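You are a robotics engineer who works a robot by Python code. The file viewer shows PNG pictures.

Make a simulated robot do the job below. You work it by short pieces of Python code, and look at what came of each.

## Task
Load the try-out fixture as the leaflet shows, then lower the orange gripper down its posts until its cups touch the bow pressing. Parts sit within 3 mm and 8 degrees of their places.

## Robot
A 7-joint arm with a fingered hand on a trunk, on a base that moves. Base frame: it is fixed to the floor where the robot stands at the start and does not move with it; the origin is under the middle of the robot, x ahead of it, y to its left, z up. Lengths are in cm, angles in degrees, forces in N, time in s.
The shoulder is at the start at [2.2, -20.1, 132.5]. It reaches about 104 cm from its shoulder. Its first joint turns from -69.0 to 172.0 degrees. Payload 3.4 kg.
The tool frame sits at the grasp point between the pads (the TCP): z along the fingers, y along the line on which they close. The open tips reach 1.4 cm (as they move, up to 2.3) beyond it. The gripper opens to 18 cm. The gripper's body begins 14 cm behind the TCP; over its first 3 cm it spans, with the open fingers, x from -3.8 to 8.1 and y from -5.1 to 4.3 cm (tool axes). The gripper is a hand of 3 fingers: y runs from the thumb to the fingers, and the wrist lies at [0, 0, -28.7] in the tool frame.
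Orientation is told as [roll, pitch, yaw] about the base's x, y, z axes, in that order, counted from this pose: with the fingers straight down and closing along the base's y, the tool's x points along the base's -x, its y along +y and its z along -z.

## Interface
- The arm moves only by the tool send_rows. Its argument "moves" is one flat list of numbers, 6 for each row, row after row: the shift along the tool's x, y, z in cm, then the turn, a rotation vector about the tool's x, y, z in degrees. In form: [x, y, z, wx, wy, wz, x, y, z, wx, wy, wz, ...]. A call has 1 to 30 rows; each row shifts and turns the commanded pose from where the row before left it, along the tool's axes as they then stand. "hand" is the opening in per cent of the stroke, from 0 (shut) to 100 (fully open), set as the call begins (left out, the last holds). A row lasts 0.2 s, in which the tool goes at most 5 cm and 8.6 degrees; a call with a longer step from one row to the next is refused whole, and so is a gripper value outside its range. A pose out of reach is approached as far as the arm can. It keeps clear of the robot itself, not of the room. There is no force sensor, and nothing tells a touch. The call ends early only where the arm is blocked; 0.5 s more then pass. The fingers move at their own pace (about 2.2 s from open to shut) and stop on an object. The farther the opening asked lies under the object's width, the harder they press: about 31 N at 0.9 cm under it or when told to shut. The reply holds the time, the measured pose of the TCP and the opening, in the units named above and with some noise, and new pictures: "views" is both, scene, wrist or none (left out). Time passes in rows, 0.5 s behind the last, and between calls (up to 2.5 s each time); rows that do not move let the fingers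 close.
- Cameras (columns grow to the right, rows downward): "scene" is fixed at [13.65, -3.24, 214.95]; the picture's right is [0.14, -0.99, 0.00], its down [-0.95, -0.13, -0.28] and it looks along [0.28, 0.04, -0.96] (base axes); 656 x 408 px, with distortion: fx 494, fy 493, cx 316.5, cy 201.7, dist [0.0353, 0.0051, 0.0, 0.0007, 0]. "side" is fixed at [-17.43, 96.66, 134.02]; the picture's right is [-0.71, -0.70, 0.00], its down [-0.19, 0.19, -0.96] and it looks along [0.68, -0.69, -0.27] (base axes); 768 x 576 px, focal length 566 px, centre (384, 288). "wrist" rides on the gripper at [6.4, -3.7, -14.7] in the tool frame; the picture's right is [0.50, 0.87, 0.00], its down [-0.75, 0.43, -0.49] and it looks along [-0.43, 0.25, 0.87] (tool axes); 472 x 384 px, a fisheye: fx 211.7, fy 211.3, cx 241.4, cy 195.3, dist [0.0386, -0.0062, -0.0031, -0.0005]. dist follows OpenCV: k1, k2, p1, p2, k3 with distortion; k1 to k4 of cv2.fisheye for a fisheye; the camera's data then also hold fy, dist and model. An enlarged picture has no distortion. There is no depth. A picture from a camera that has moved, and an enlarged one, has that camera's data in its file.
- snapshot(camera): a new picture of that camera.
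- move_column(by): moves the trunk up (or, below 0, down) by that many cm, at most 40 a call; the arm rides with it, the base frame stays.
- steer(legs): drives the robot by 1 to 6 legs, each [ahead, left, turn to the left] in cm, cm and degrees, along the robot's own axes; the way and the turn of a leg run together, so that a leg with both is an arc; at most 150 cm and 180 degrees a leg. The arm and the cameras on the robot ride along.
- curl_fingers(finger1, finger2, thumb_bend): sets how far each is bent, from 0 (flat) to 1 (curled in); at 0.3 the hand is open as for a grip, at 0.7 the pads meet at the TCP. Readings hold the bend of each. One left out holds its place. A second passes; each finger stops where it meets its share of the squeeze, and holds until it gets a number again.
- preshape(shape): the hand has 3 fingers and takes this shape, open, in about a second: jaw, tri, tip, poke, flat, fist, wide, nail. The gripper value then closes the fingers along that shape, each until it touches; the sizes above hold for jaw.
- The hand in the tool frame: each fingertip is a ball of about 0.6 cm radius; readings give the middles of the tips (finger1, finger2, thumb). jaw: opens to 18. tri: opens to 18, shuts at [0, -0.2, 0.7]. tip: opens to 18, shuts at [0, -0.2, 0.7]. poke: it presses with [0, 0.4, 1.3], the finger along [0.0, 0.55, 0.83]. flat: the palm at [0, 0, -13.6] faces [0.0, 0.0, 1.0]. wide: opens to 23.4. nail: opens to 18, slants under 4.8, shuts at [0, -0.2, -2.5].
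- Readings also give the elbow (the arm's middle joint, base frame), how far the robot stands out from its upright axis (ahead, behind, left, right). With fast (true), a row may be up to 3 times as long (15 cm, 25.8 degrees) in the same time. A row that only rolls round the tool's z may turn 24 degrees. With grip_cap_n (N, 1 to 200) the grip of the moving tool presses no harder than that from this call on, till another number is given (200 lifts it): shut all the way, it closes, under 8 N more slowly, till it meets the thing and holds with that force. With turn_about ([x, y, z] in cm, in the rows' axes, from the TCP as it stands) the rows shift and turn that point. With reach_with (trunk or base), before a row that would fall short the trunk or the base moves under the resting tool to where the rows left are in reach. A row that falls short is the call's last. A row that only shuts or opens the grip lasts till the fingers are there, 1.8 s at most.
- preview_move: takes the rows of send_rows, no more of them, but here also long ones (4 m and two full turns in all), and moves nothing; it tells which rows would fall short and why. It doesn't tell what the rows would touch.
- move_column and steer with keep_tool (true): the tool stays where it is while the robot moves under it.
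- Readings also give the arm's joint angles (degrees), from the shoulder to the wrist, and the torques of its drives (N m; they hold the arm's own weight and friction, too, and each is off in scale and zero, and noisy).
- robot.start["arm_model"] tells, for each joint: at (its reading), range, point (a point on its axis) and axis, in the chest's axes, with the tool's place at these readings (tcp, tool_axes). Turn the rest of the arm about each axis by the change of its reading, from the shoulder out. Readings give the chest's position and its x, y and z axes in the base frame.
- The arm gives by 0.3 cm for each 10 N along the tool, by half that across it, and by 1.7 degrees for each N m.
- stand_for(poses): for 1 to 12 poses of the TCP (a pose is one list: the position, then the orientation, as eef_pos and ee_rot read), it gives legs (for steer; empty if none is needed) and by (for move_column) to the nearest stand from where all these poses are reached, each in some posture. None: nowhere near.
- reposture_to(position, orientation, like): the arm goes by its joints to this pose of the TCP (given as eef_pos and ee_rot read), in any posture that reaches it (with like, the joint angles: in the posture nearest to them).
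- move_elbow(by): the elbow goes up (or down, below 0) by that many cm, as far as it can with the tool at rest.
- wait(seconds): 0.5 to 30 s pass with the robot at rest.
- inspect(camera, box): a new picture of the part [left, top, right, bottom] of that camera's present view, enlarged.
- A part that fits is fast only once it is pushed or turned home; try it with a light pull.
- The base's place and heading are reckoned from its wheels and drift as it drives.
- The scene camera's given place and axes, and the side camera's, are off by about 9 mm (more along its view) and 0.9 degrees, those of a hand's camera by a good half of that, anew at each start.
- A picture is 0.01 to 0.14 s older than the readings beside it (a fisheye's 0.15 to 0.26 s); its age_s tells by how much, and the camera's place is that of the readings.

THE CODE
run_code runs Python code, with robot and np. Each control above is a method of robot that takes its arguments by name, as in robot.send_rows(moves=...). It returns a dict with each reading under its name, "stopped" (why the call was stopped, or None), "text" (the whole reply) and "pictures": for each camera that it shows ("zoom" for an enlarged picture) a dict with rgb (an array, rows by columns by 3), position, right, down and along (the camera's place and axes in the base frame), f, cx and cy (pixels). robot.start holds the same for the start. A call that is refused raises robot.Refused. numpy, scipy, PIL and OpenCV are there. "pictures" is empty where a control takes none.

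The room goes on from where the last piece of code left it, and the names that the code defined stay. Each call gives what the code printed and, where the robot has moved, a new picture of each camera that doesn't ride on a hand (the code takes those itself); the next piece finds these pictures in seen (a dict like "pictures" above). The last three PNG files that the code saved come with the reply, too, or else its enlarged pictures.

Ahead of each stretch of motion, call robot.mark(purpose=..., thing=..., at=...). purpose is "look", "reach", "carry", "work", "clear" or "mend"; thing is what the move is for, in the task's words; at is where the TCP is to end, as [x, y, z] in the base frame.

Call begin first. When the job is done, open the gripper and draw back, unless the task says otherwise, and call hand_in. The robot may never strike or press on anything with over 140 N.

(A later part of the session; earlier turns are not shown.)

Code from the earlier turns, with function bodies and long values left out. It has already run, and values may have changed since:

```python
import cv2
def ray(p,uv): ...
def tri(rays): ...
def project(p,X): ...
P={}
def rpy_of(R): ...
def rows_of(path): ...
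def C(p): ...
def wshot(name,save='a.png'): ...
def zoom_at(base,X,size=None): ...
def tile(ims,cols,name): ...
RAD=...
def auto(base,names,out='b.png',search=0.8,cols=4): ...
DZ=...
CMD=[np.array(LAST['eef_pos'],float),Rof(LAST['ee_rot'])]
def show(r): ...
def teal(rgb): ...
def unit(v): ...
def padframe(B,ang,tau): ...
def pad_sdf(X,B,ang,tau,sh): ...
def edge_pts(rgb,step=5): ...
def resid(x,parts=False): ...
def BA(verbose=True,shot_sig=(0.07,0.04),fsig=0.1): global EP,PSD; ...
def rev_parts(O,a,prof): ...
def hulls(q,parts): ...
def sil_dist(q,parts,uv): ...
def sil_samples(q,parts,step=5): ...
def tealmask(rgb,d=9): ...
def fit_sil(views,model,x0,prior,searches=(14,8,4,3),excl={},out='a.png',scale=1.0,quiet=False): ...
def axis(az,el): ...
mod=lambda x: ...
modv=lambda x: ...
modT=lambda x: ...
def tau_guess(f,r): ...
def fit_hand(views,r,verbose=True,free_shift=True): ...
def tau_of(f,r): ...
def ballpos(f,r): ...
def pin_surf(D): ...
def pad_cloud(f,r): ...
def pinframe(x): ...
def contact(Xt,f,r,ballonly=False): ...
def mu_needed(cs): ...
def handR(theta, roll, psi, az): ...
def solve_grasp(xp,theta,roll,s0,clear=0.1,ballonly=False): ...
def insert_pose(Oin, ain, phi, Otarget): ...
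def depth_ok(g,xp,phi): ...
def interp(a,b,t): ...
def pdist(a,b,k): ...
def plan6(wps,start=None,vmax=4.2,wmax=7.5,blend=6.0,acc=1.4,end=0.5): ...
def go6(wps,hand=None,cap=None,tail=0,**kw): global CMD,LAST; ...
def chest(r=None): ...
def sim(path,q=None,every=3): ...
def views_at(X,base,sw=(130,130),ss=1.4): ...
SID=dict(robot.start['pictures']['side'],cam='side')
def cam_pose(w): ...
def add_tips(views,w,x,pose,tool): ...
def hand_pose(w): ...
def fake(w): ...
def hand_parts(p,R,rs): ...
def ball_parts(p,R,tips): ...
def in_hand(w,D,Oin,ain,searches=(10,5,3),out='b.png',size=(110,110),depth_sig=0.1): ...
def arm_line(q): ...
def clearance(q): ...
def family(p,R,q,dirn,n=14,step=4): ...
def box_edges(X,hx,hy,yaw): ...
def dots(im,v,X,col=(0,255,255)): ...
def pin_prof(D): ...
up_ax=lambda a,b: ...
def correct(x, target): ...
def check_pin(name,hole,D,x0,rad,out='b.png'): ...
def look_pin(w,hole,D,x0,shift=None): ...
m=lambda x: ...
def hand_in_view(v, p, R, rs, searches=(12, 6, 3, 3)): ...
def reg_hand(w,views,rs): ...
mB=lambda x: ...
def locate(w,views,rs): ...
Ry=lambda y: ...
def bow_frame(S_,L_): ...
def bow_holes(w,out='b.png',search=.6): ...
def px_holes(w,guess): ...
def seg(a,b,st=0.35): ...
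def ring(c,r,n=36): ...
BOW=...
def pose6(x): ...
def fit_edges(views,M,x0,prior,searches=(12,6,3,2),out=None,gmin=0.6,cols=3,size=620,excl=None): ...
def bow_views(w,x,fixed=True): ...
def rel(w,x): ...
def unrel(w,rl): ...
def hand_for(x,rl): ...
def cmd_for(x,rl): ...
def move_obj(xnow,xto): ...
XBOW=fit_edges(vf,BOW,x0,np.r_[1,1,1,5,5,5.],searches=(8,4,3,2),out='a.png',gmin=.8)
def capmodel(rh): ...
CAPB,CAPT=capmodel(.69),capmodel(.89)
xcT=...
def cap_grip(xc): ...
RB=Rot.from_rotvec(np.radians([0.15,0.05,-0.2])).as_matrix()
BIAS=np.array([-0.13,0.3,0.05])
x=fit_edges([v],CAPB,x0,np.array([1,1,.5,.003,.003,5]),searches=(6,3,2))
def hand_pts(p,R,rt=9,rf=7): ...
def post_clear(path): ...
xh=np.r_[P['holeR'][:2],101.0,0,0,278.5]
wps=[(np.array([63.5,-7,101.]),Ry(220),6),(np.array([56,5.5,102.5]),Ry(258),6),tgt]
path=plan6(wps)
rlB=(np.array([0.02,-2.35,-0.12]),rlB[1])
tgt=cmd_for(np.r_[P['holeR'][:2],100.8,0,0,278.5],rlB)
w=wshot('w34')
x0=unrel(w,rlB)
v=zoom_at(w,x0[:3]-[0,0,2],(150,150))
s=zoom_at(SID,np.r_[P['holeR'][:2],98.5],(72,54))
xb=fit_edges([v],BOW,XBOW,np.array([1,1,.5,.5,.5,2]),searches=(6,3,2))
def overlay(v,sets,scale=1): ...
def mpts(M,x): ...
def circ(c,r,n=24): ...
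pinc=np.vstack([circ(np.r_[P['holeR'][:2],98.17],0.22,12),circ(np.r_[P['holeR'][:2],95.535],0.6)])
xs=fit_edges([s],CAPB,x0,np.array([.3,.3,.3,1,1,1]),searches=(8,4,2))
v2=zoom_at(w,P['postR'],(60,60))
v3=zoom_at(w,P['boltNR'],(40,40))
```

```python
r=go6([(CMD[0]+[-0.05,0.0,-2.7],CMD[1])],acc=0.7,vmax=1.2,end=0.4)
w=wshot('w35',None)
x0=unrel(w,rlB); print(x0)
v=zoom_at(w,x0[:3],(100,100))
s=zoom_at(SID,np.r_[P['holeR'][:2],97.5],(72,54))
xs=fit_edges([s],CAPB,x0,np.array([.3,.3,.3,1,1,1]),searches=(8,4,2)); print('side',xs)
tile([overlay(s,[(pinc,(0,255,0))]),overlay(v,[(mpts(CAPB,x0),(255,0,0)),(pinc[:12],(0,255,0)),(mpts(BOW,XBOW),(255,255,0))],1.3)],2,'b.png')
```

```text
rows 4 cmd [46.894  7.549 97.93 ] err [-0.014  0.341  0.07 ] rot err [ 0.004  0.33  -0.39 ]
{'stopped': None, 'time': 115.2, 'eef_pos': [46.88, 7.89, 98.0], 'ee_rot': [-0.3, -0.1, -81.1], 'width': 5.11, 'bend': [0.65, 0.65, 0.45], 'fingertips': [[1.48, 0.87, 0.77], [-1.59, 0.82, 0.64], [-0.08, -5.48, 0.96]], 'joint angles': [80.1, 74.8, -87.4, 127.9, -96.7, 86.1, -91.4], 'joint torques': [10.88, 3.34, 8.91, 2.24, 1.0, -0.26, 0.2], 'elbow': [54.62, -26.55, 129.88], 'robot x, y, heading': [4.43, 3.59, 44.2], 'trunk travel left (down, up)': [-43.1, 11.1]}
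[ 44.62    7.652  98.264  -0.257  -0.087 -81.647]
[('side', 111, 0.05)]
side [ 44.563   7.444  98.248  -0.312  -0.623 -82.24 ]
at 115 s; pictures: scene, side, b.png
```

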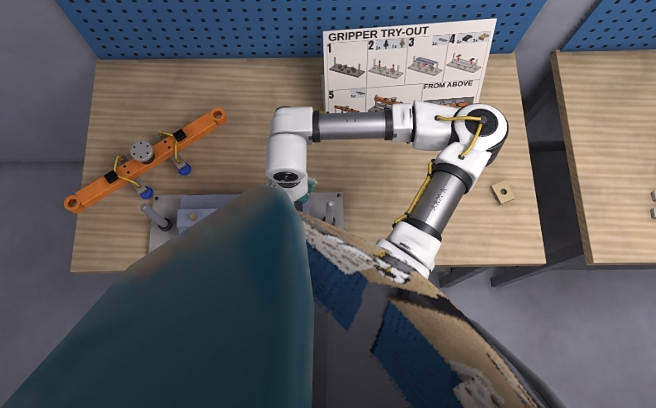

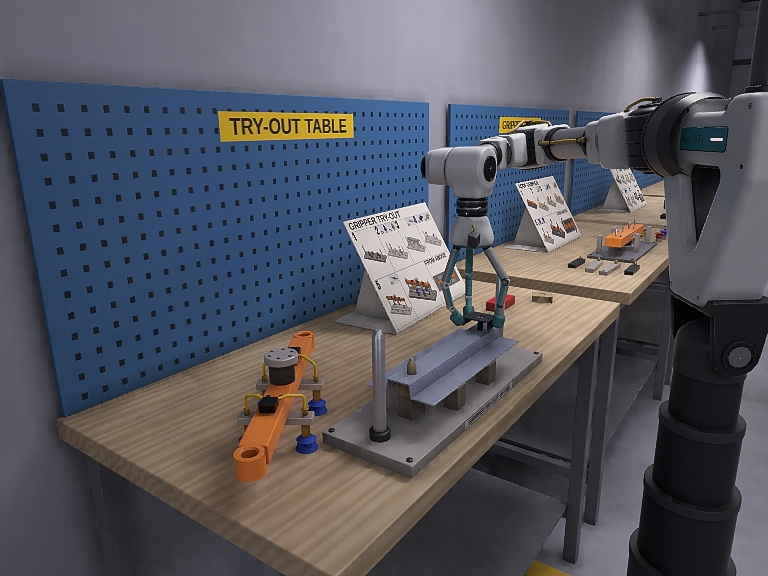

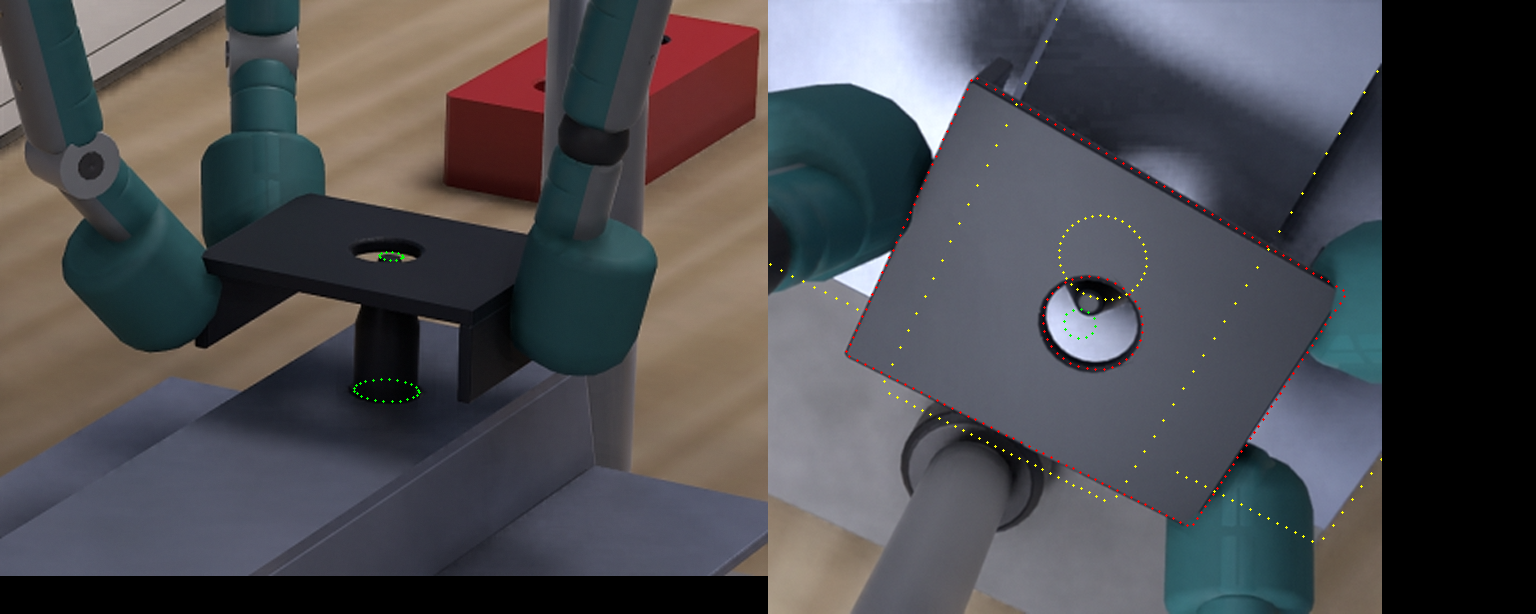

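```python
v=zoom_at(w,x0[:3],(40,40)); s=zoom_at(SID,np.r_[P['holeR'][:2],98.2],(24,18))
g=lambda im,gam=0.55:(255*(im/255.)**gam).astype(np.uint8)
tile([cv2.resize(g(v['rgb']),None,fx=1.5,fy=1.5,interpolation=cv2.INTER_CUBIC),g(s['rgb'],0.45)],2,'b.png'); print(v['rgb'].shape,s['rgb'].shape)
```

```text
(472, 472, 3) (576, 768, 3)
at 115 s; pictures: b.png
```

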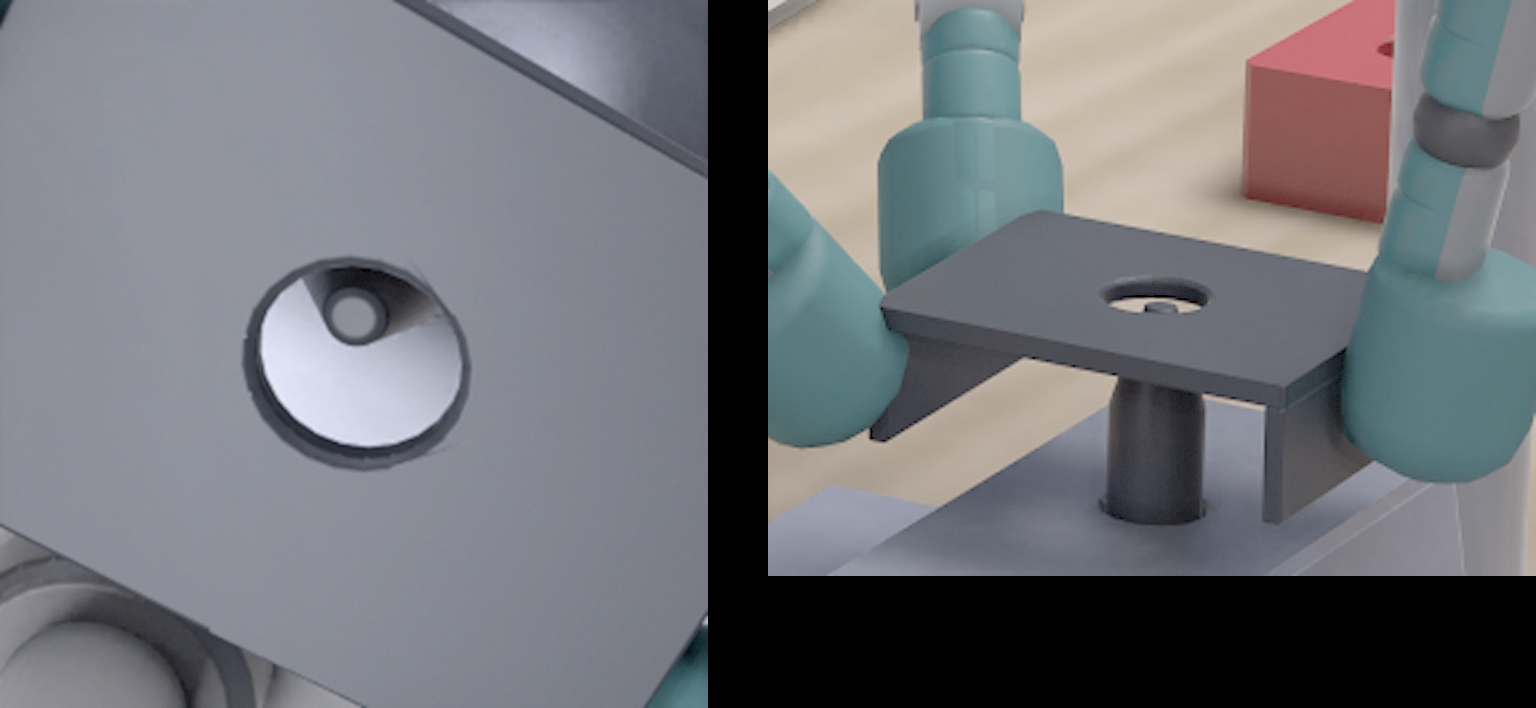

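```python
Hc,e1=tri([ray(C(v),np.array([357,363])/1.5),ray(C(s),(1157-768,297.5))])
Tc,e2=tri([ray(C(v),np.array([355.5,314])/1.5),ray(C(s),(1161-768,307))])
print(Hc,e1,Tc,e2,Tc-Hc)
v2=zoom_at(w,x0[:3]-[0,0,2],(220,220))
xb=fit_edges([v2],BOW,XBOW+[0.0,0.25,0,0,0,0],np.array([1,1,.03,.05,.05,2]),searches=(6,3,2),out='b.png',cols=1); print(xb-XBOW)
```

```text
[44.563  7.596 98.255] [0.04734911206580044, 0.047349112065802126] [44.355  7.839 98.238] [0.06588587217770865, 0.06588587217770461] [-0.207  0.243 -0.018]
[('wrist', 149, 0.23)]
[ 0.009  0.038 -0.126  0.002  0.821  0.161]
at 115 s; pictures: b.png
```

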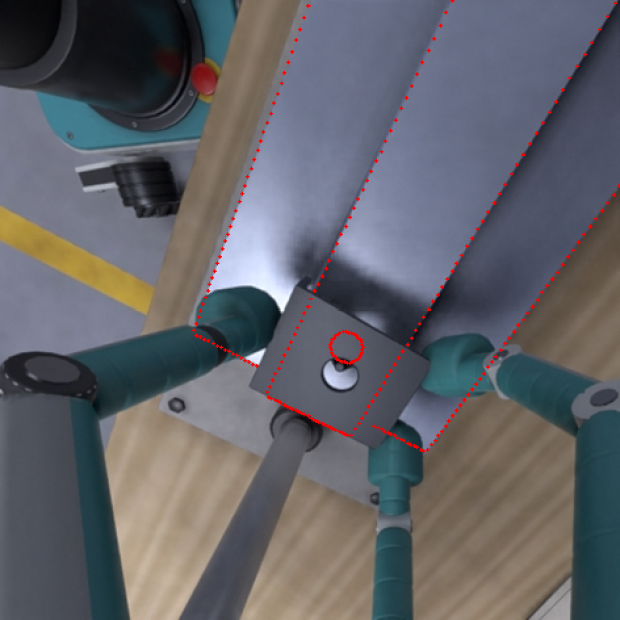

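```python
d=np.array([-0.19,0.22,0])
r=go6([(CMD[0]+d+[0,0,-0.4],CMD[1],0.3),(CMD[0]+d+[0,0,-2.4],CMD[1])],acc=0.4,vmax=0.6,end=0.3)
w=wshot('w36',None)
x0=unrel(w,rlB); print(x0)
v=zoom_at(w,x0[:3],(100,100))
s=zoom_at(SID,np.r_[P['holeR'][:2],96.3],(72,54))
xs=fit_edges([s],CAPB,x0,np.array([.1,.1,.3,1,1,1]),searches=(8,4,2)); print('side',xs)
tile([g(s['rgb'],0.6),overlay(v,[(mpts(CAPB,x0),(255,0,0))],1.3)],2,'b.png')
```

```text
rows 6 cmd [46.704  7.769 95.53 ] err [-0.094  0.241  0.34 ] rot err [ 0.118  0.248 -0.29 ]
{'stopped': None, 'time': 116.7, 'eef_pos': [46.61, 8.01, 95.87], 'ee_rot': [-0.2, 0.0, -81.0], 'width': 5.1, 'bend': [0.65, 0.65, 0.46], 'fingertips': [[1.48, 0.87, 0.77], [-1.59, 0.82, 0.64], [-0.08, -5.48, 0.96]], 'joint angles': [77.6, 73.9, -88.6, 127.6, -99.6, 83.8, -90.7], 'joint torques': [10.17, 3.39, 8.24, 2.83, 1.52, -0.47, 0.16], 'elbow': [54.49, -25.75, 129.27], 'robot x, y, heading': [4.43, 3.59, 44.2], 'trunk travel left (down, up)': [-43.1, 11.1]}
[ 44.318   7.707  95.895  -0.273   0.08  -81.563]
[('side', 104, 0.02)]
side [ 44.297   7.702  95.98    0.157  -0.285 -81.029]
at 117 s; pictures: scene, side, b.png
```

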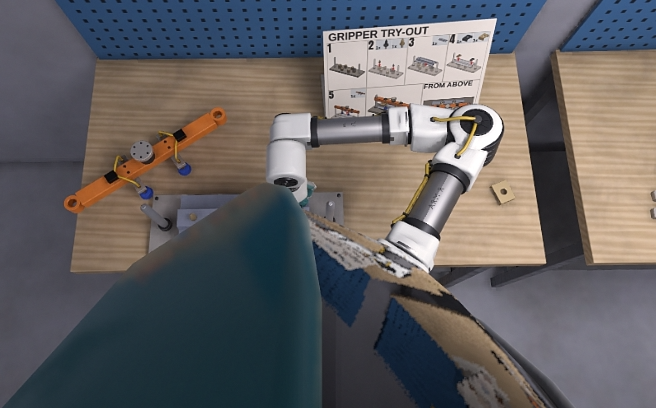

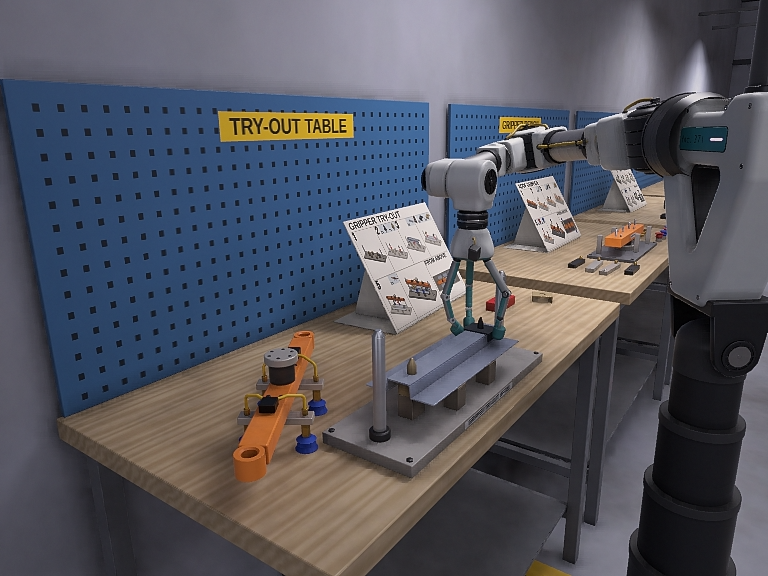

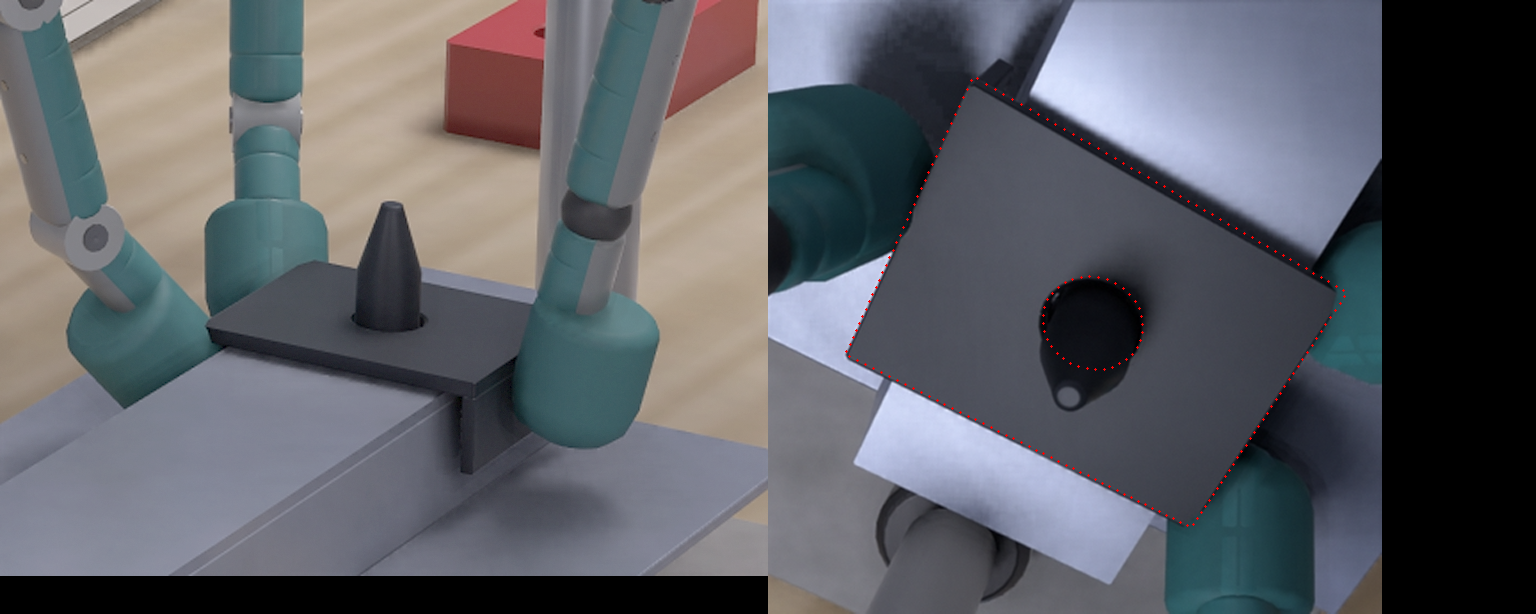

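```python
robot.mark(purpose='clear',thing='black clamp',at=[47.2,7.8,102])
r=robot.curl_fingers(finger1=0.65,finger2=0.65,thumb_bend=0.415); LAST=r; show(r)
s=zoom_at(SID,np.r_[P['holeR'][:2],96.3],(72,54))
xs=fit_edges([s],CAPB,np.r_[P['holeR'][:2],95.9,0,0,-81.4],np.array([.03,.03,.3,1,1,1]),searches=(8,4,2)); print('side',xs)
tile([g(s['rgb'],0.6)],1,'b.png')
gT,RT=cap_grip(np.r_[xcT[:2],87.87,0,0,xcT[5]]); print(gT)
yv=CMD[1][:,1]
wps=[(CMD[0]+0.35*yv+[0,0,0.5],CMD[1],0.4),(CMD[0]+0.5*yv+[0,0,6],CMD[1],3),(np.array([57.5,3,103.]),Ry(255),6),(np.array([60,-18,102.]),Ry(195),8),(np.r_[gT[:2]+[0.3,5],99],Ry(130),5),(gT+[0,0,5.5]-BIAS,RB.T@RT)]
path=plan6(wps); print(len(path),post_clear(path)); 
print(robot.preview_move(moves=rows_of(path)[:180])['text'])
```

```text
{'stopped': None, 'time': 117.6, 'eef_pos': [46.64, 8.07, 95.79], 'ee_rot': [-0.2, 0.0, -81.1], 'width': 6.25, 'bend': [0.65, 0.65, 0.41], 'fingertips': [[1.65, 0.95, 0.66], [-1.54, 0.8, 0.76], [-0.01, -6.67, 0.87]], 'joint angles': [77.6, 73.9, -88.6, 127.5, -99.6, 83.7, -90.7], 'joint torques': [10.77, 2.92, 8.25, 2.98, 1.79, -0.3, 0.13], 'elbow': [54.66, -25.97, 129.36], 'robot x, y, heading': [4.43, 3.59, 44.2], 'trunk travel left (down, up)': [-43.1, 11.1]}
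[('side', 133, 0.02)]
side [ 44.405   7.496  95.826   0.075   0.473 -79.674]
[ 58.266 -48.091  87.75 ]
28 [np.float64(6.1), np.float64(28.5)]
every row is in reach
fingertips at the last pose, as now bent (base frame): [[58.2, -49.9, 92.5], [56.6, -47.2, 92.5], [63.9, -44.7, 92.3]]
at 118 s; pictures: scene, side, b.png
```

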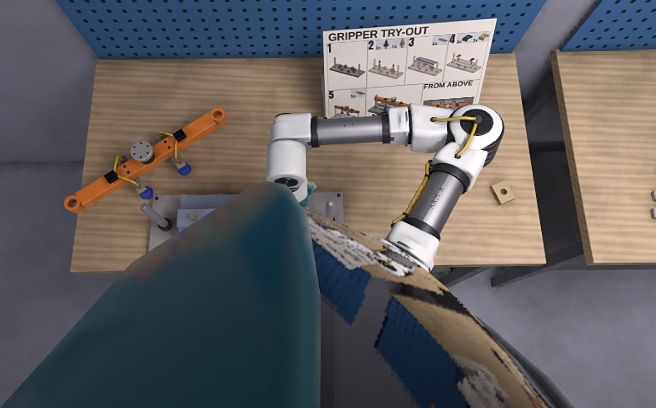

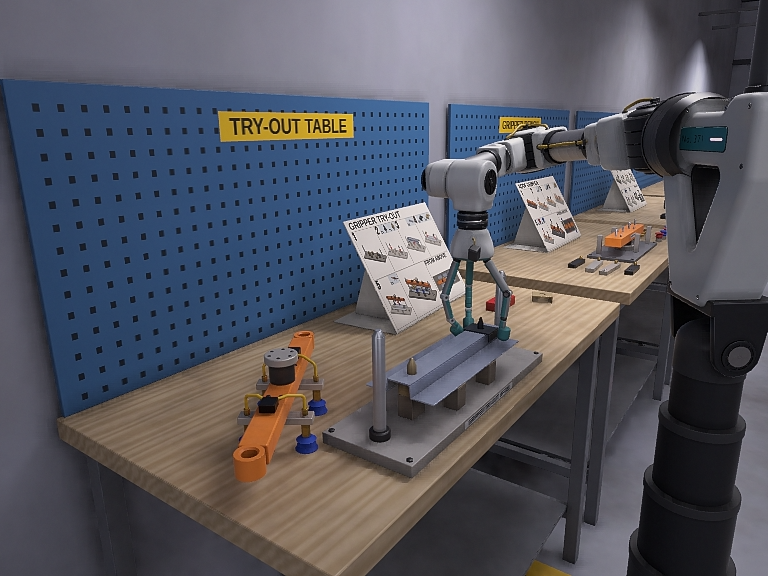

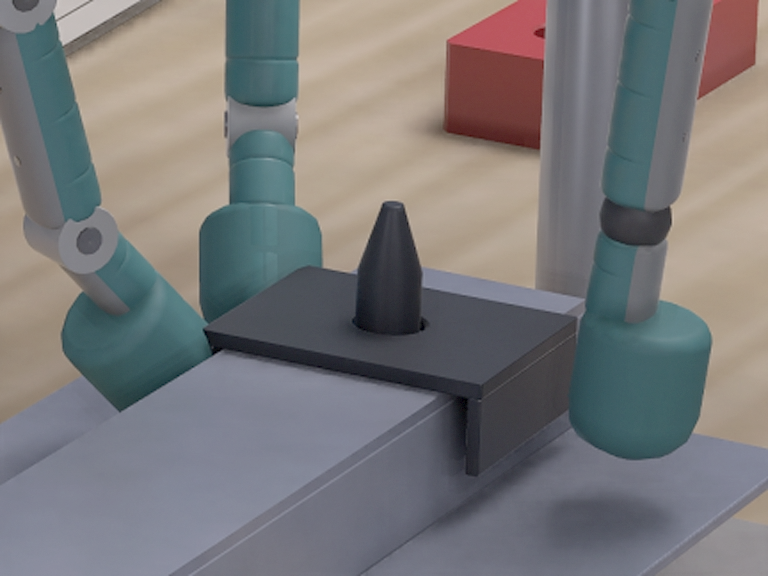

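```python
r=go6([wps[0],(wps[1][0],wps[1][1])],acc=0.8,vmax=2.5,end=1.5)
robot.mark(purpose='reach',thing='tan clamp',at=[float(a) for a in gT])
r=go6(wps[2:])
w=wshot('w37')
v=zoom_at(w,xcT[:3],(110,110))
x=fit_edges([v],CAPT,np.r_[xcT[:2],87.87,0,0,xcT[5]],np.array([1,1,.01,.01,.01,5]),searches=(12,6,3,2),out='b.png',cols=1); print(x, rel(w,x)[0])
```

```text
rows 5 cmd [ 47.197   7.85  101.53 ] err [-0.047  0.34   0.06 ] rot err [ 0.103  0.346 -0.39 ]
{'stopped': None, 'time': 119.6, 'eef_pos': [47.15, 8.19, 101.59], 'ee_rot': [-0.3, 0.0, -81.1], 'width': 6.64, 'bend': [0.65, 0.65, 0.41], 'fingertips': [[1.53, 0.74, 0.65], [-1.53, 0.89, 0.82], [0.01, -7.25, 0.81]], 'joint angles': [82.3, 74.6, -83.7, 127.8, -92.7, 90.3, -91.7], 'joint torques': [10.98, 1.94, 8.8, 1.18, 0.97, -0.2, 0.12], 'elbow': [54.68, -26.23, 130.84], 'robot x, y, heading': [4.43, 3.59, 44.2], 'trunk travel left (down, up)': [-43.1, 11.1]}
rows 26 cmd [ 58.396 -48.391  93.2  ] err [-0.296  0.361  0.05 ] rot err [ 0.287  0.013 -0.331]
{'stopped': None, 'time': 126.0, 'eef_pos': [58.1, -48.03, 93.25], 'ee_rot': [-0.1, -0.1, 119.9], 'width': 6.64, 'bend': [0.65, 0.65, 0.41], 'fingertips': [[1.53, 0.74, 0.65], [-1.53, 0.89, 0.82], [0.01, -7.25, 0.81]], 'joint angles': [88.6, 133.1, -106.3, 84.5, -87.1, 72.4, -35.0], 'joint torques': [-9.11, 0.59, 10.47, 0.39, 1.07, -0.1, 0.21], 'elbow': [23.76, -47.6, 133.28], 'robot x, y, heading': [4.43, 3.59, 44.2], 'trunk travel left (down, up)': [-43.1, 11.1]}
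[('wrist', 184, 0.31)]
[ 60.604 -46.862  87.806   0.      0.001 120.068] [ 0.117 -2.753  5.517]
at 126 s; pictures: scene, side, a.png, b.png
```

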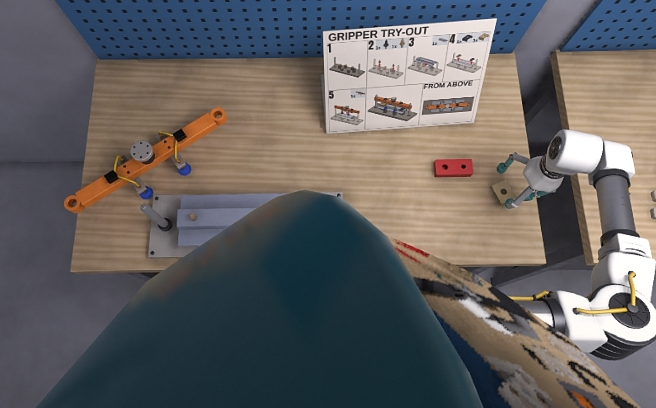

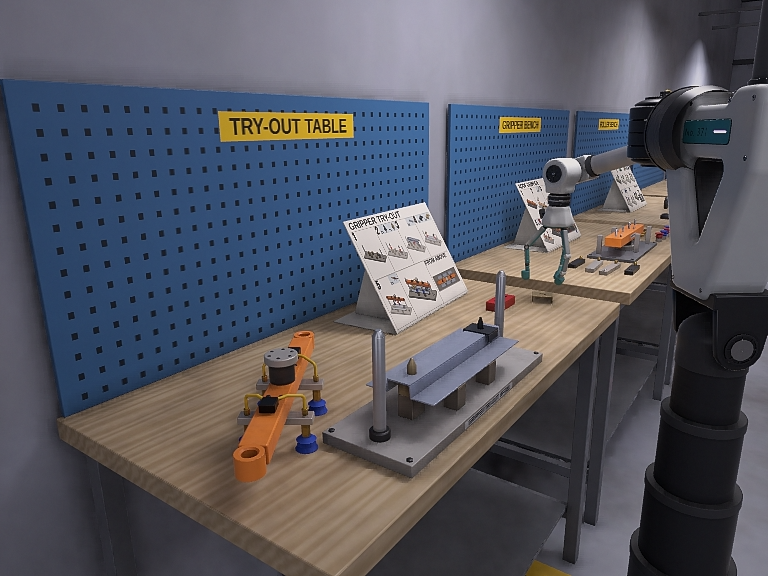

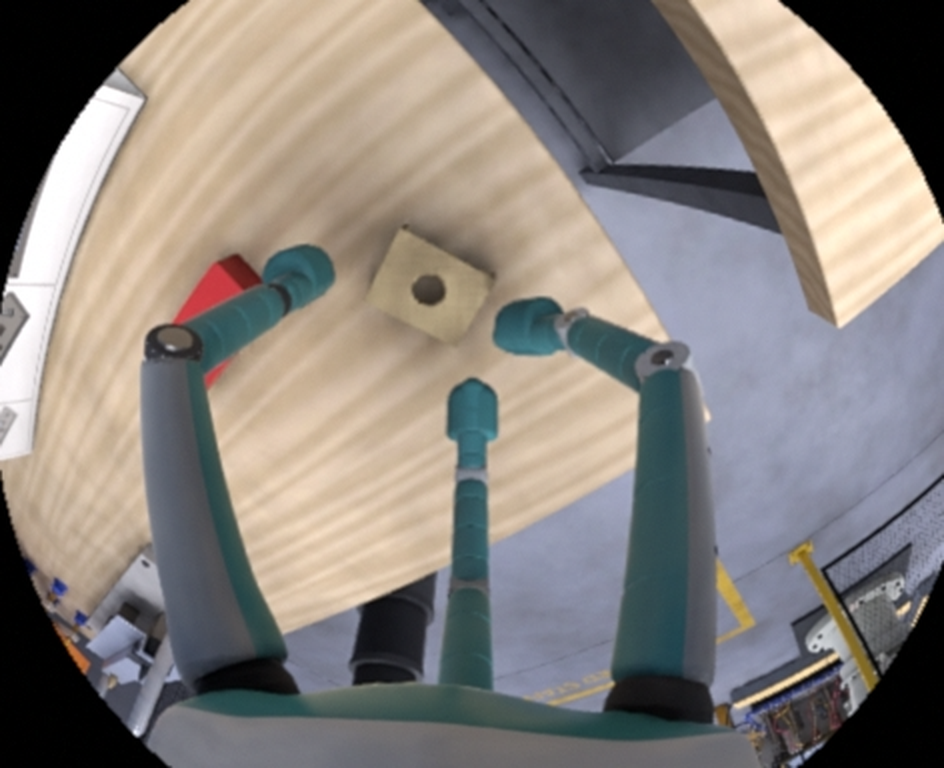

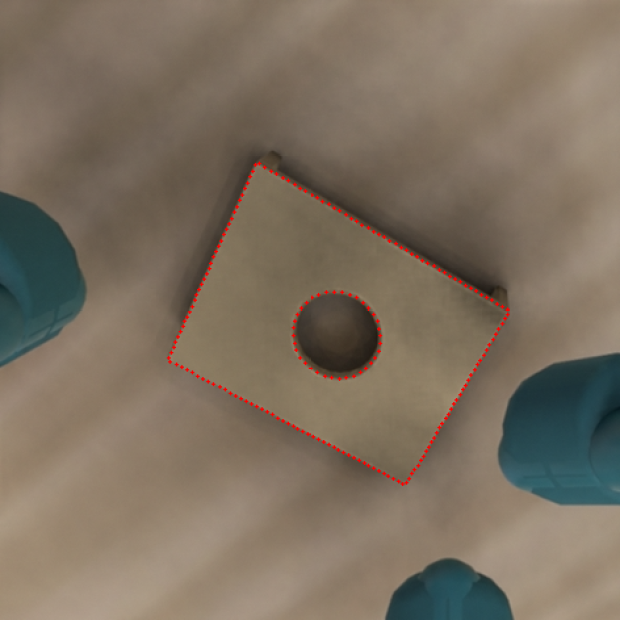

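```python
d=CMD[1]@np.array([0.1,-0.1,5.5])
r=go6([(CMD[0]+d,CMD[1])],acc=0.9,vmax=1.8,end=0.4)
r=robot.curl_fingers(thumb_bend=0.7); LAST=r; show(r)
w=wshot('w38',None)
p,R=hand_pose(w); x0=np.r_[p+R@[0,-2.35,0],0,0,120]; x0[2]=87.87
v=zoom_at(w,x0[:3],(110,110))
x=fit_edges([v],CAPT,x0,np.array([1,1,.03,.2,.2,5]),out='b.png',cols=1)
print(x, rel(w,x))
```

```text
rows 6 cmd [ 58.538 -48.442  87.7  ] err [-0.028  0.372  0.14 ] rot err [ 0.287  0.013 -0.331]
{'stopped': None, 'time': 127.6, 'eef_pos': [58.51, -48.07, 87.84], 'ee_rot': [-0.1, -0.1, 119.9], 'width': 6.65, 'bend': [0.65, 0.65, 0.41], 'fingertips': [[1.53, 0.74, 0.65], [-1.53, 0.89, 0.82], [0.01, -7.25, 0.81]], 'joint angles': [94.0, 131.0, -115.4, 80.6, -88.8, 67.1, -35.7], 'joint torques': [-8.13, -1.35, 9.45, 0.61, 0.88, -0.31, 0.15], 'elbow': [24.76, -47.59, 130.67], 'robot x, y, heading': [4.43, 3.59, 44.2], 'trunk travel left (down, up)': [-43.8, 10.4]}
{'stopped': None, 'time': 129.0, 'eef_pos': [58.5, -48.05, 87.84], 'ee_rot': [-0.1, 0.0, 119.9], 'width': 5.11, 'bend': [0.65, 0.65, 0.45], 'fingertips': [[1.52, 1.03, 0.72], [-1.42, 1.03, 0.67], [-0.02, -5.48, 0.97]], 'joint angles': [94.0, 131.0, -115.4, 80.7, -88.9, 67.0, -35.6], 'joint torques': [-8.11, -1.34, 9.61, 1.24, 0.97, -0.33, 0.17], 'elbow': [24.76, -47.59, 130.67], 'robot x, y, heading': [4.43, 3.59, 44.2], 'trunk travel left (down, up)': [-44.2, 10.0]}
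[('wrist', 134, 0.27)]
[ 60.231 -47.112  87.882   0.019   0.923 120.431] (array([ 0.002, -2.167,  0.043]), array([[-1.   ,  0.009, -0.019],
       [ 0.009,  1.   , -0.002],
       [ 0.019, -0.002, -1.   ]]))
at 129 s; pictures: scene, side, b.png
```

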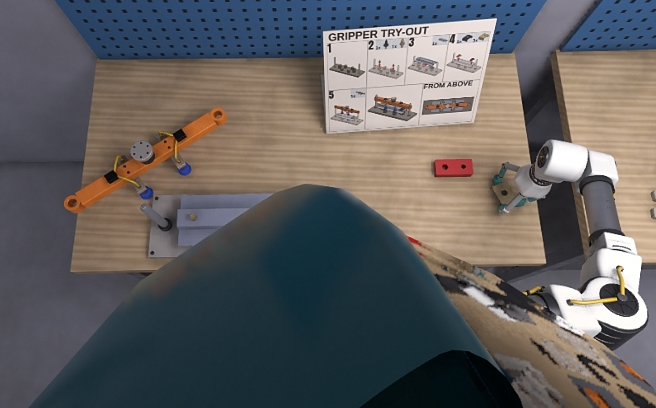

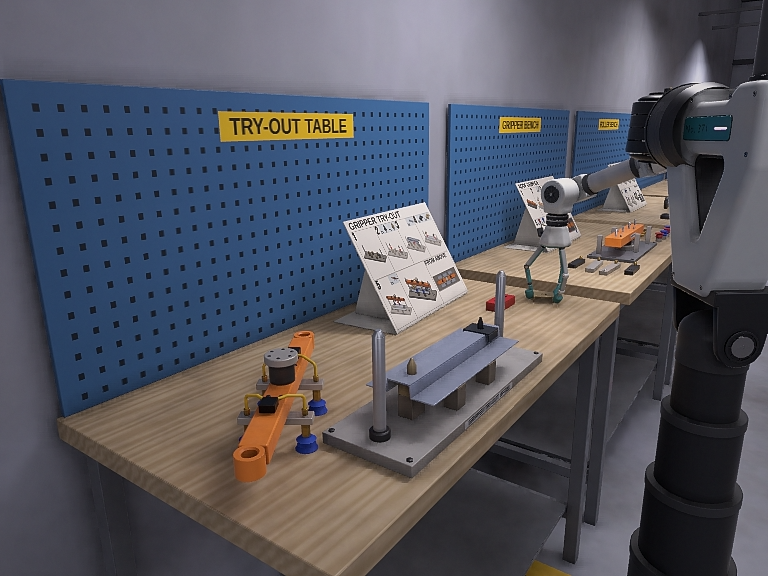

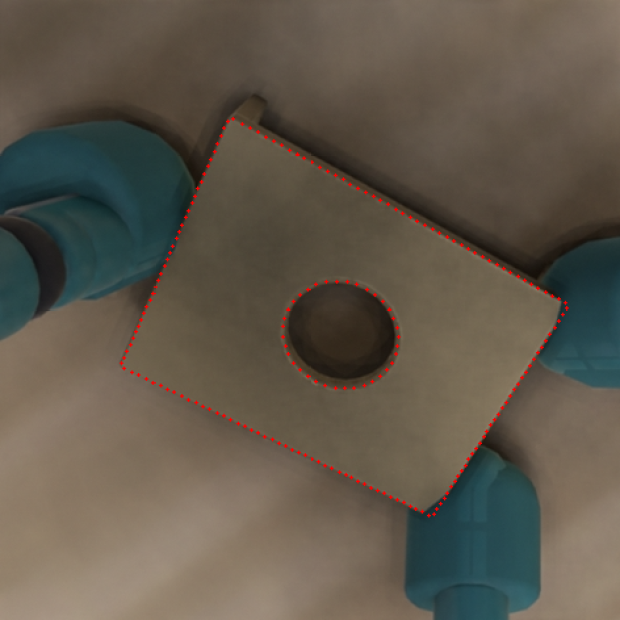

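```python
rlT=(np.array([0.02,-2.3,-0.05]),np.diag([-1.,1,-1]))
tgt=cmd_for(np.r_[P['holeL'][:2],100.7,0,0,278.6],rlT); print(tgt[0])
robot.mark(purpose='carry',thing='tan clamp',at=[43.1,32.5,95.7])
wps=[(CMD[0]+[0,0,7],CMD[1],5),(np.array([60,-25,101.5]),Ry(178),10),(np.array([58,3,103.]),Ry(238),10),(np.array([50,26,102.5]),Ry(272),6),tgt]
path=plan6(wps); print(len(path),post_clear(path))
r=go6(wps)
w=wshot('w39')
x0=unrel(w,rlT); print(x0)
v=zoom_at(w,x0[:3],(110,110))
x=fit_edges([v],CAPT,x0,np.array([1,1,.1,1,1,5]),searches=(8,4,2)); print(x,rel(w,x))
s=zoom_at(SID,np.r_[P['holeL'][:2],98.5],(84,63))
xs=fit_edges([s],CAPT,x,np.array([.3,.3,.3,1,1,1]),searches=(8,4,2)); print('side',xs,P['holeL'])
pincT=np.vstack([circ(np.r_[P['holeL'][:2],98.15],0.3,12),circ(np.r_[P['holeL'][:2],95.535],0.8)])
tile([overlay(s,[(mpts(CAPT,xs),(255,0,0)),(pincT,(0,255,0))]),overlay(v,[(mpts(CAPT,x),(255,0,0)),(pincT,(0,255,0)),(mpts(BOW,XBOW),(255,255,0))],1.3)],2,'b.png')
```

```text
[ 43.224  32.239 100.6  ]
30 [np.float64(7.8), np.float64(6.9)]
rows 29 cmd [ 43.224  32.239 100.6  ] err [0.146 0.691 0.27 ] rot err [ 0.516  0.307 -0.399]
{'stopped': None, 'time': 135.5, 'eef_pos': [43.37, 32.93, 100.87], 'ee_rot': [-0.2, 0.4, -81.6], 'width': 5.06, 'bend': [0.65, 0.65, 0.45], 'fingertips': [[1.42, 0.95, 0.79], [-1.55, 0.92, 0.7], [-0.02, -5.48, 0.97]], 'joint angles': [86.1, 34.6, -88.1, 98.6, -93.8, 89.7, -80.5], 'joint torques': [20.78, 1.27, 10.96, 1.81, 1.12, -0.23, 0.14], 'elbow': [57.25, 0.3, 130.2], 'robot x, y, heading': [4.44, 3.59, 44.2], 'trunk travel left (down, up)': [-43.4, 10.8]}
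[ 41.076  32.407 101.118  -0.114   0.265 -81.486]
[('wrist', 116, 0.28)]
[ 41.021  32.409 101.022   0.077   0.341 -80.942] (array([ 0.03 , -2.354,  0.046]), array([[-1.   ,  0.009, -0.001],
       [ 0.009,  1.   , -0.003],
       [ 0.001, -0.003, -1.   ]]))
[('side', 117, 0.11)]
side [ 40.971  32.706 101.019   0.819  -0.334 -80.398] [40.817 32.215 94.469]
at 135 s; pictures: scene, side, a.png, b.png
```

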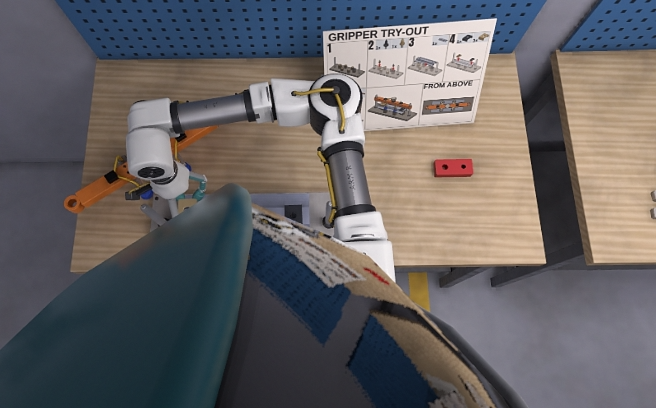

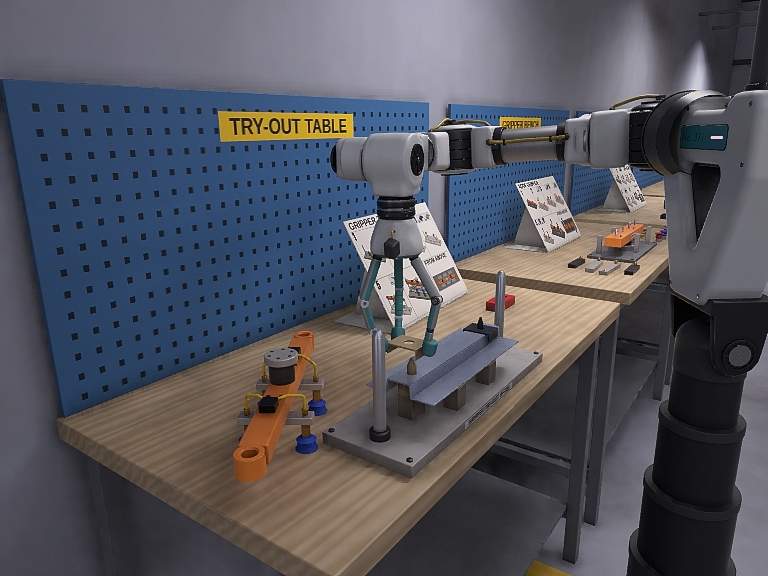

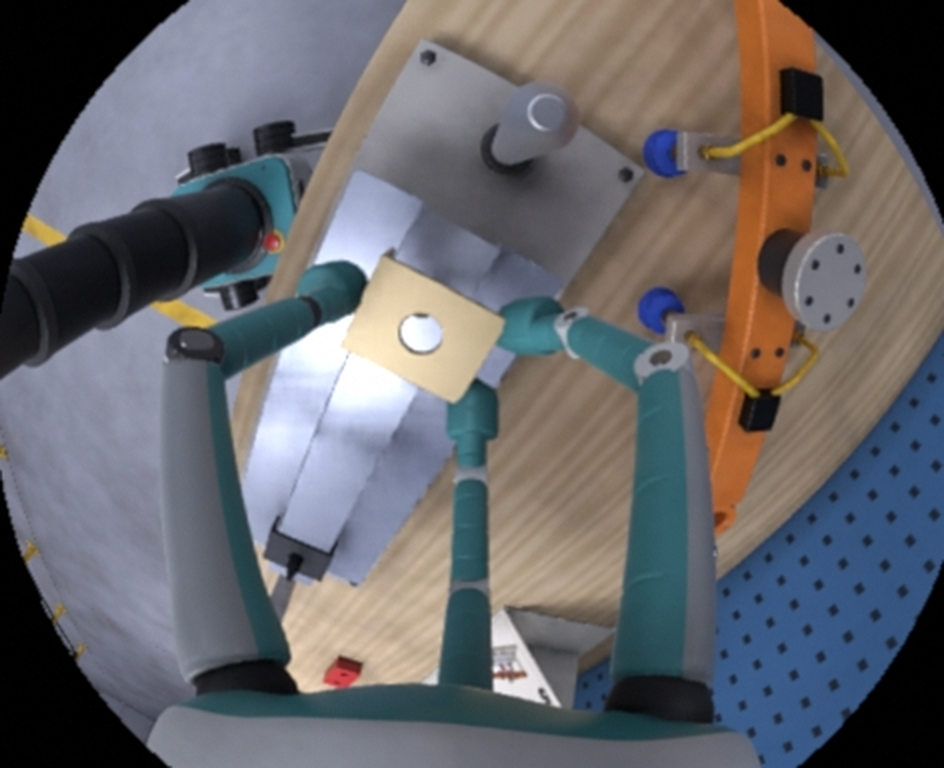

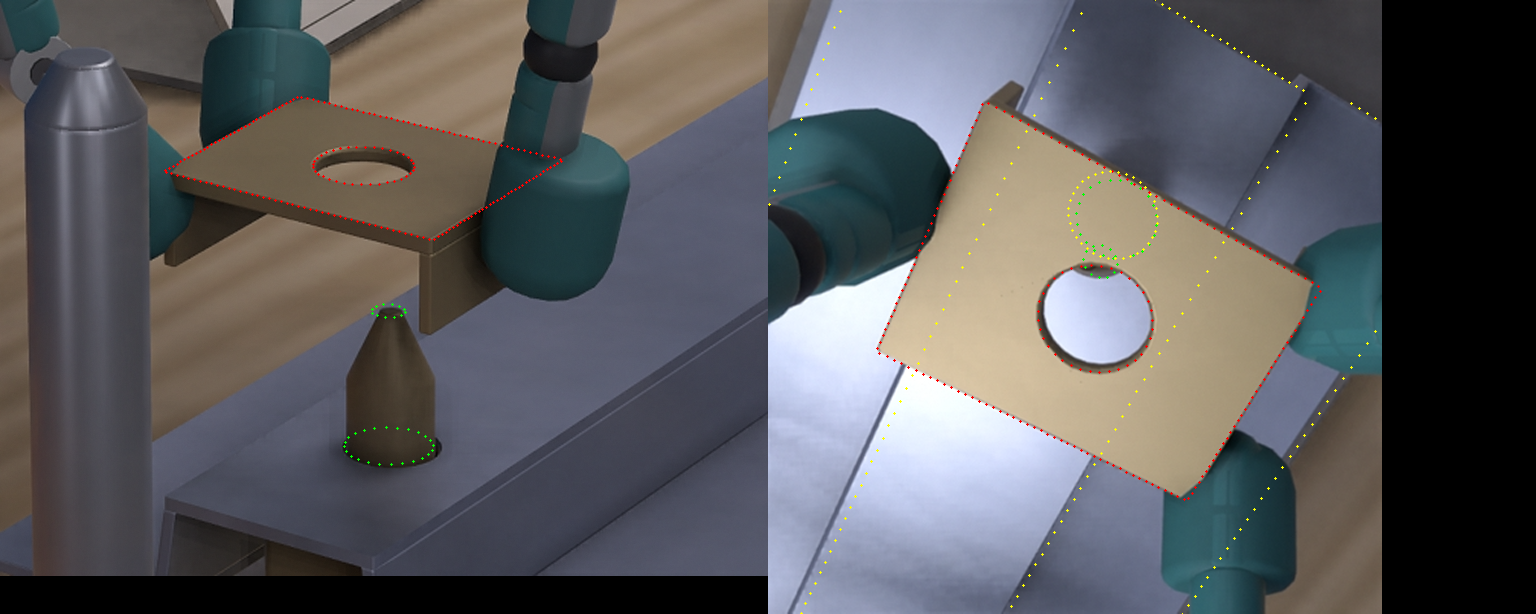

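```python
print(RAD,DZ)
w=wshot('w40',None)
print(np.round(hand_pose(w)[0],2))
res=auto(w,[n for n in ['postL','boltFL','boltNL','f1','f2','f3','f4','f5','f6','b1','b2','b3','ringB'] if n in RAD],out='b.png')
Z40={}
Z40['fl']=zoom_at(w,np.array([55.4,47.5,98.]),(100,100))
Z40['cupN']=zoom_at(w,np.array([46,49,90.]),(110,110))
Z40['cupF']=zoom_at(w,np.array([57,39,90.]),(110,110))
Z40['post']=zoom_at(w,P['postL']-[0,0,2],(70,70))
tile([Z40[k]['rgb'] for k in Z40],2,'a.png')
```

```text
{'bowS': 0.7, 'bowL': 0.9, 'capB': 0.68, 'capT': 0.88, 'redL': 0.8, 'redS': 0.62, 'holeL': 0.84, 'holeR': 0.65, 'postL': 0.5, 'postR': 0.5, 'boltFL': 0.48, 'boltFR': 0.48, 'boltNL': 0.48, 'boltNR': 0.48, 'ringA': 1.35, 'ringB': 1.35} {'bowS': -0.03, 'bowL': -0.03, 'capB': -0.06, 'capT': -0.05, 'redL': -0.03, 'redS': -0.03, 'holeL': -0.03, 'holeR': -0.08, 'postL': -0.02, 'postR': -0.02, 'boltFL': -0.12, 'boltFR': -0.12, 'boltNL': -0.12, 'boltNR': -0.12, 'ringA': 0, 'ringB': 0}
[ 43.35  32.73 101.06]
postL d [-0.225 -0.024] r 0.443 e 0.008
boltFL d [-0.168 -0.076] r 0.518 e 0.017
boltNL d [-0.16  -0.068] r 0.529 e 0.019
ringB d [0.203 0.543] r 1.359 e 0.019
at 135 s; pictures: b.png, a.png
```

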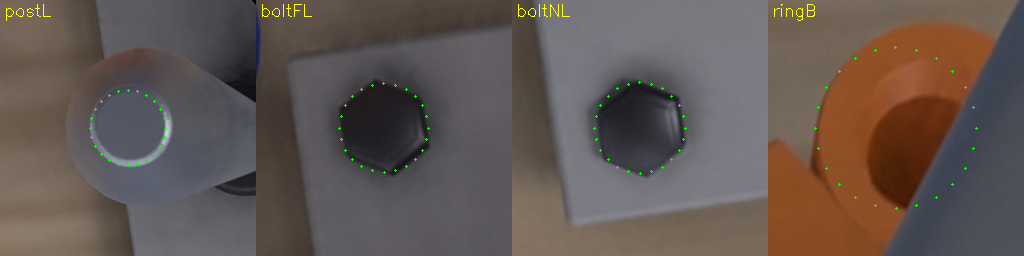

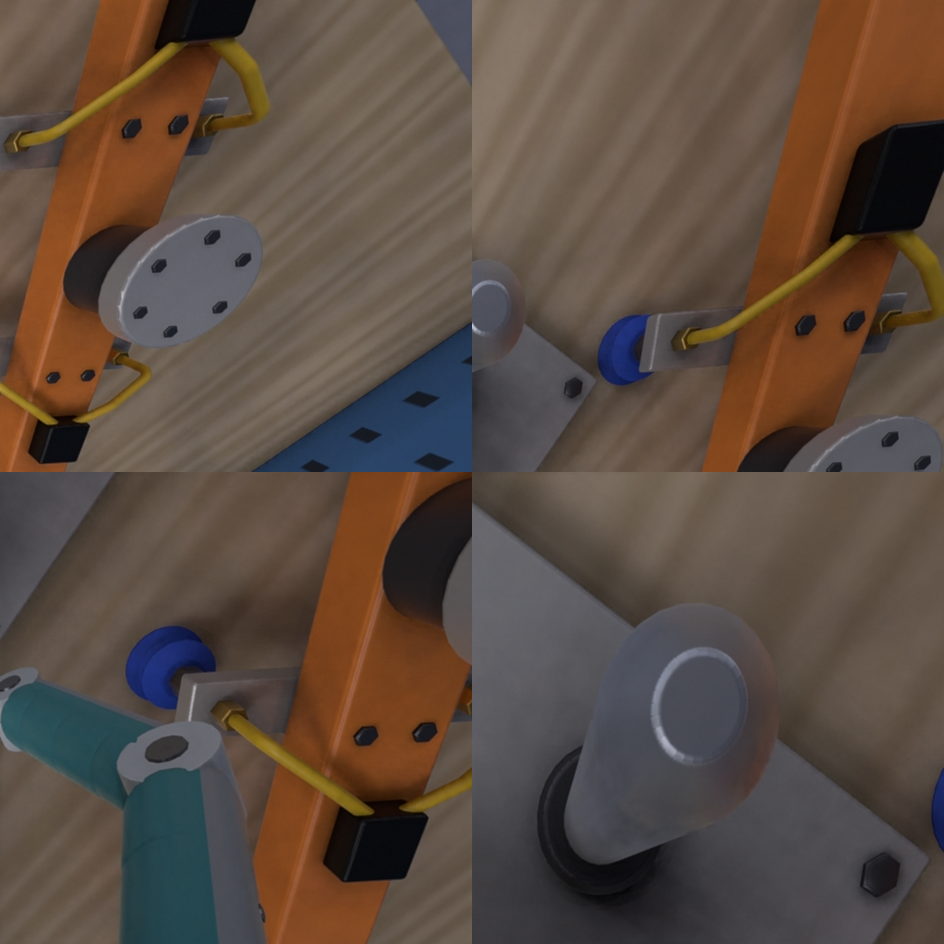

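```python
res40=res
rlT=(np.array([0.03,-2.35,0.04]),np.diag([-1.,1,-1]))
r=go6([(CMD[0]+[-0.38,-0.25,-2.65],CMD[1])],acc=0.7,vmax=1.2,end=0.4)
w=wshot('w41',None)
x0=unrel(w,rlT); print(x0)
v=zoom_at(w,x0[:3],(50,50)); s=zoom_at(SID,np.r_[P['holeL'][:2],97.8],(48,36))
tile([cv2.resize(g(v['rgb'],.8),None,fx=1.5,fy=1.5,interpolation=cv2.INTER_CUBIC),g(s['rgb'],0.6)],2,'b.png')
```

```text
rows 4 cmd [42.844 31.989 97.95 ] err [0.056 0.451 0.18 ] rot err [ 0.021  0.233 -0.3  ]
{'stopped': None, 'time': 137.5, 'eef_pos': [42.9, 32.44, 98.13], 'ee_rot': [-0.2, -0.1, -81.5], 'width': 5.06, 'bend': [0.65, 0.65, 0.45], 'fingertips': [[1.42, 0.95, 0.79], [-1.55, 0.92, 0.7], [-0.02, -5.48, 0.97]], 'joint angles': [83.9, 34.6, -89.3, 98.8, -95.8, 88.0, -80.0], 'joint torques': [20.65, 1.38, 10.51, 1.99, 0.98, -0.27, 0.2], 'elbow': [56.99, -0.12, 128.99], 'robot x, y, heading': [4.43, 3.59, 44.2], 'trunk travel left (down, up)': [-43.4, 10.8]}
[ 40.662  32.093  98.127  -0.11   -0.083 -81.454]
at 137 s; pictures: scene, side, b.png
```

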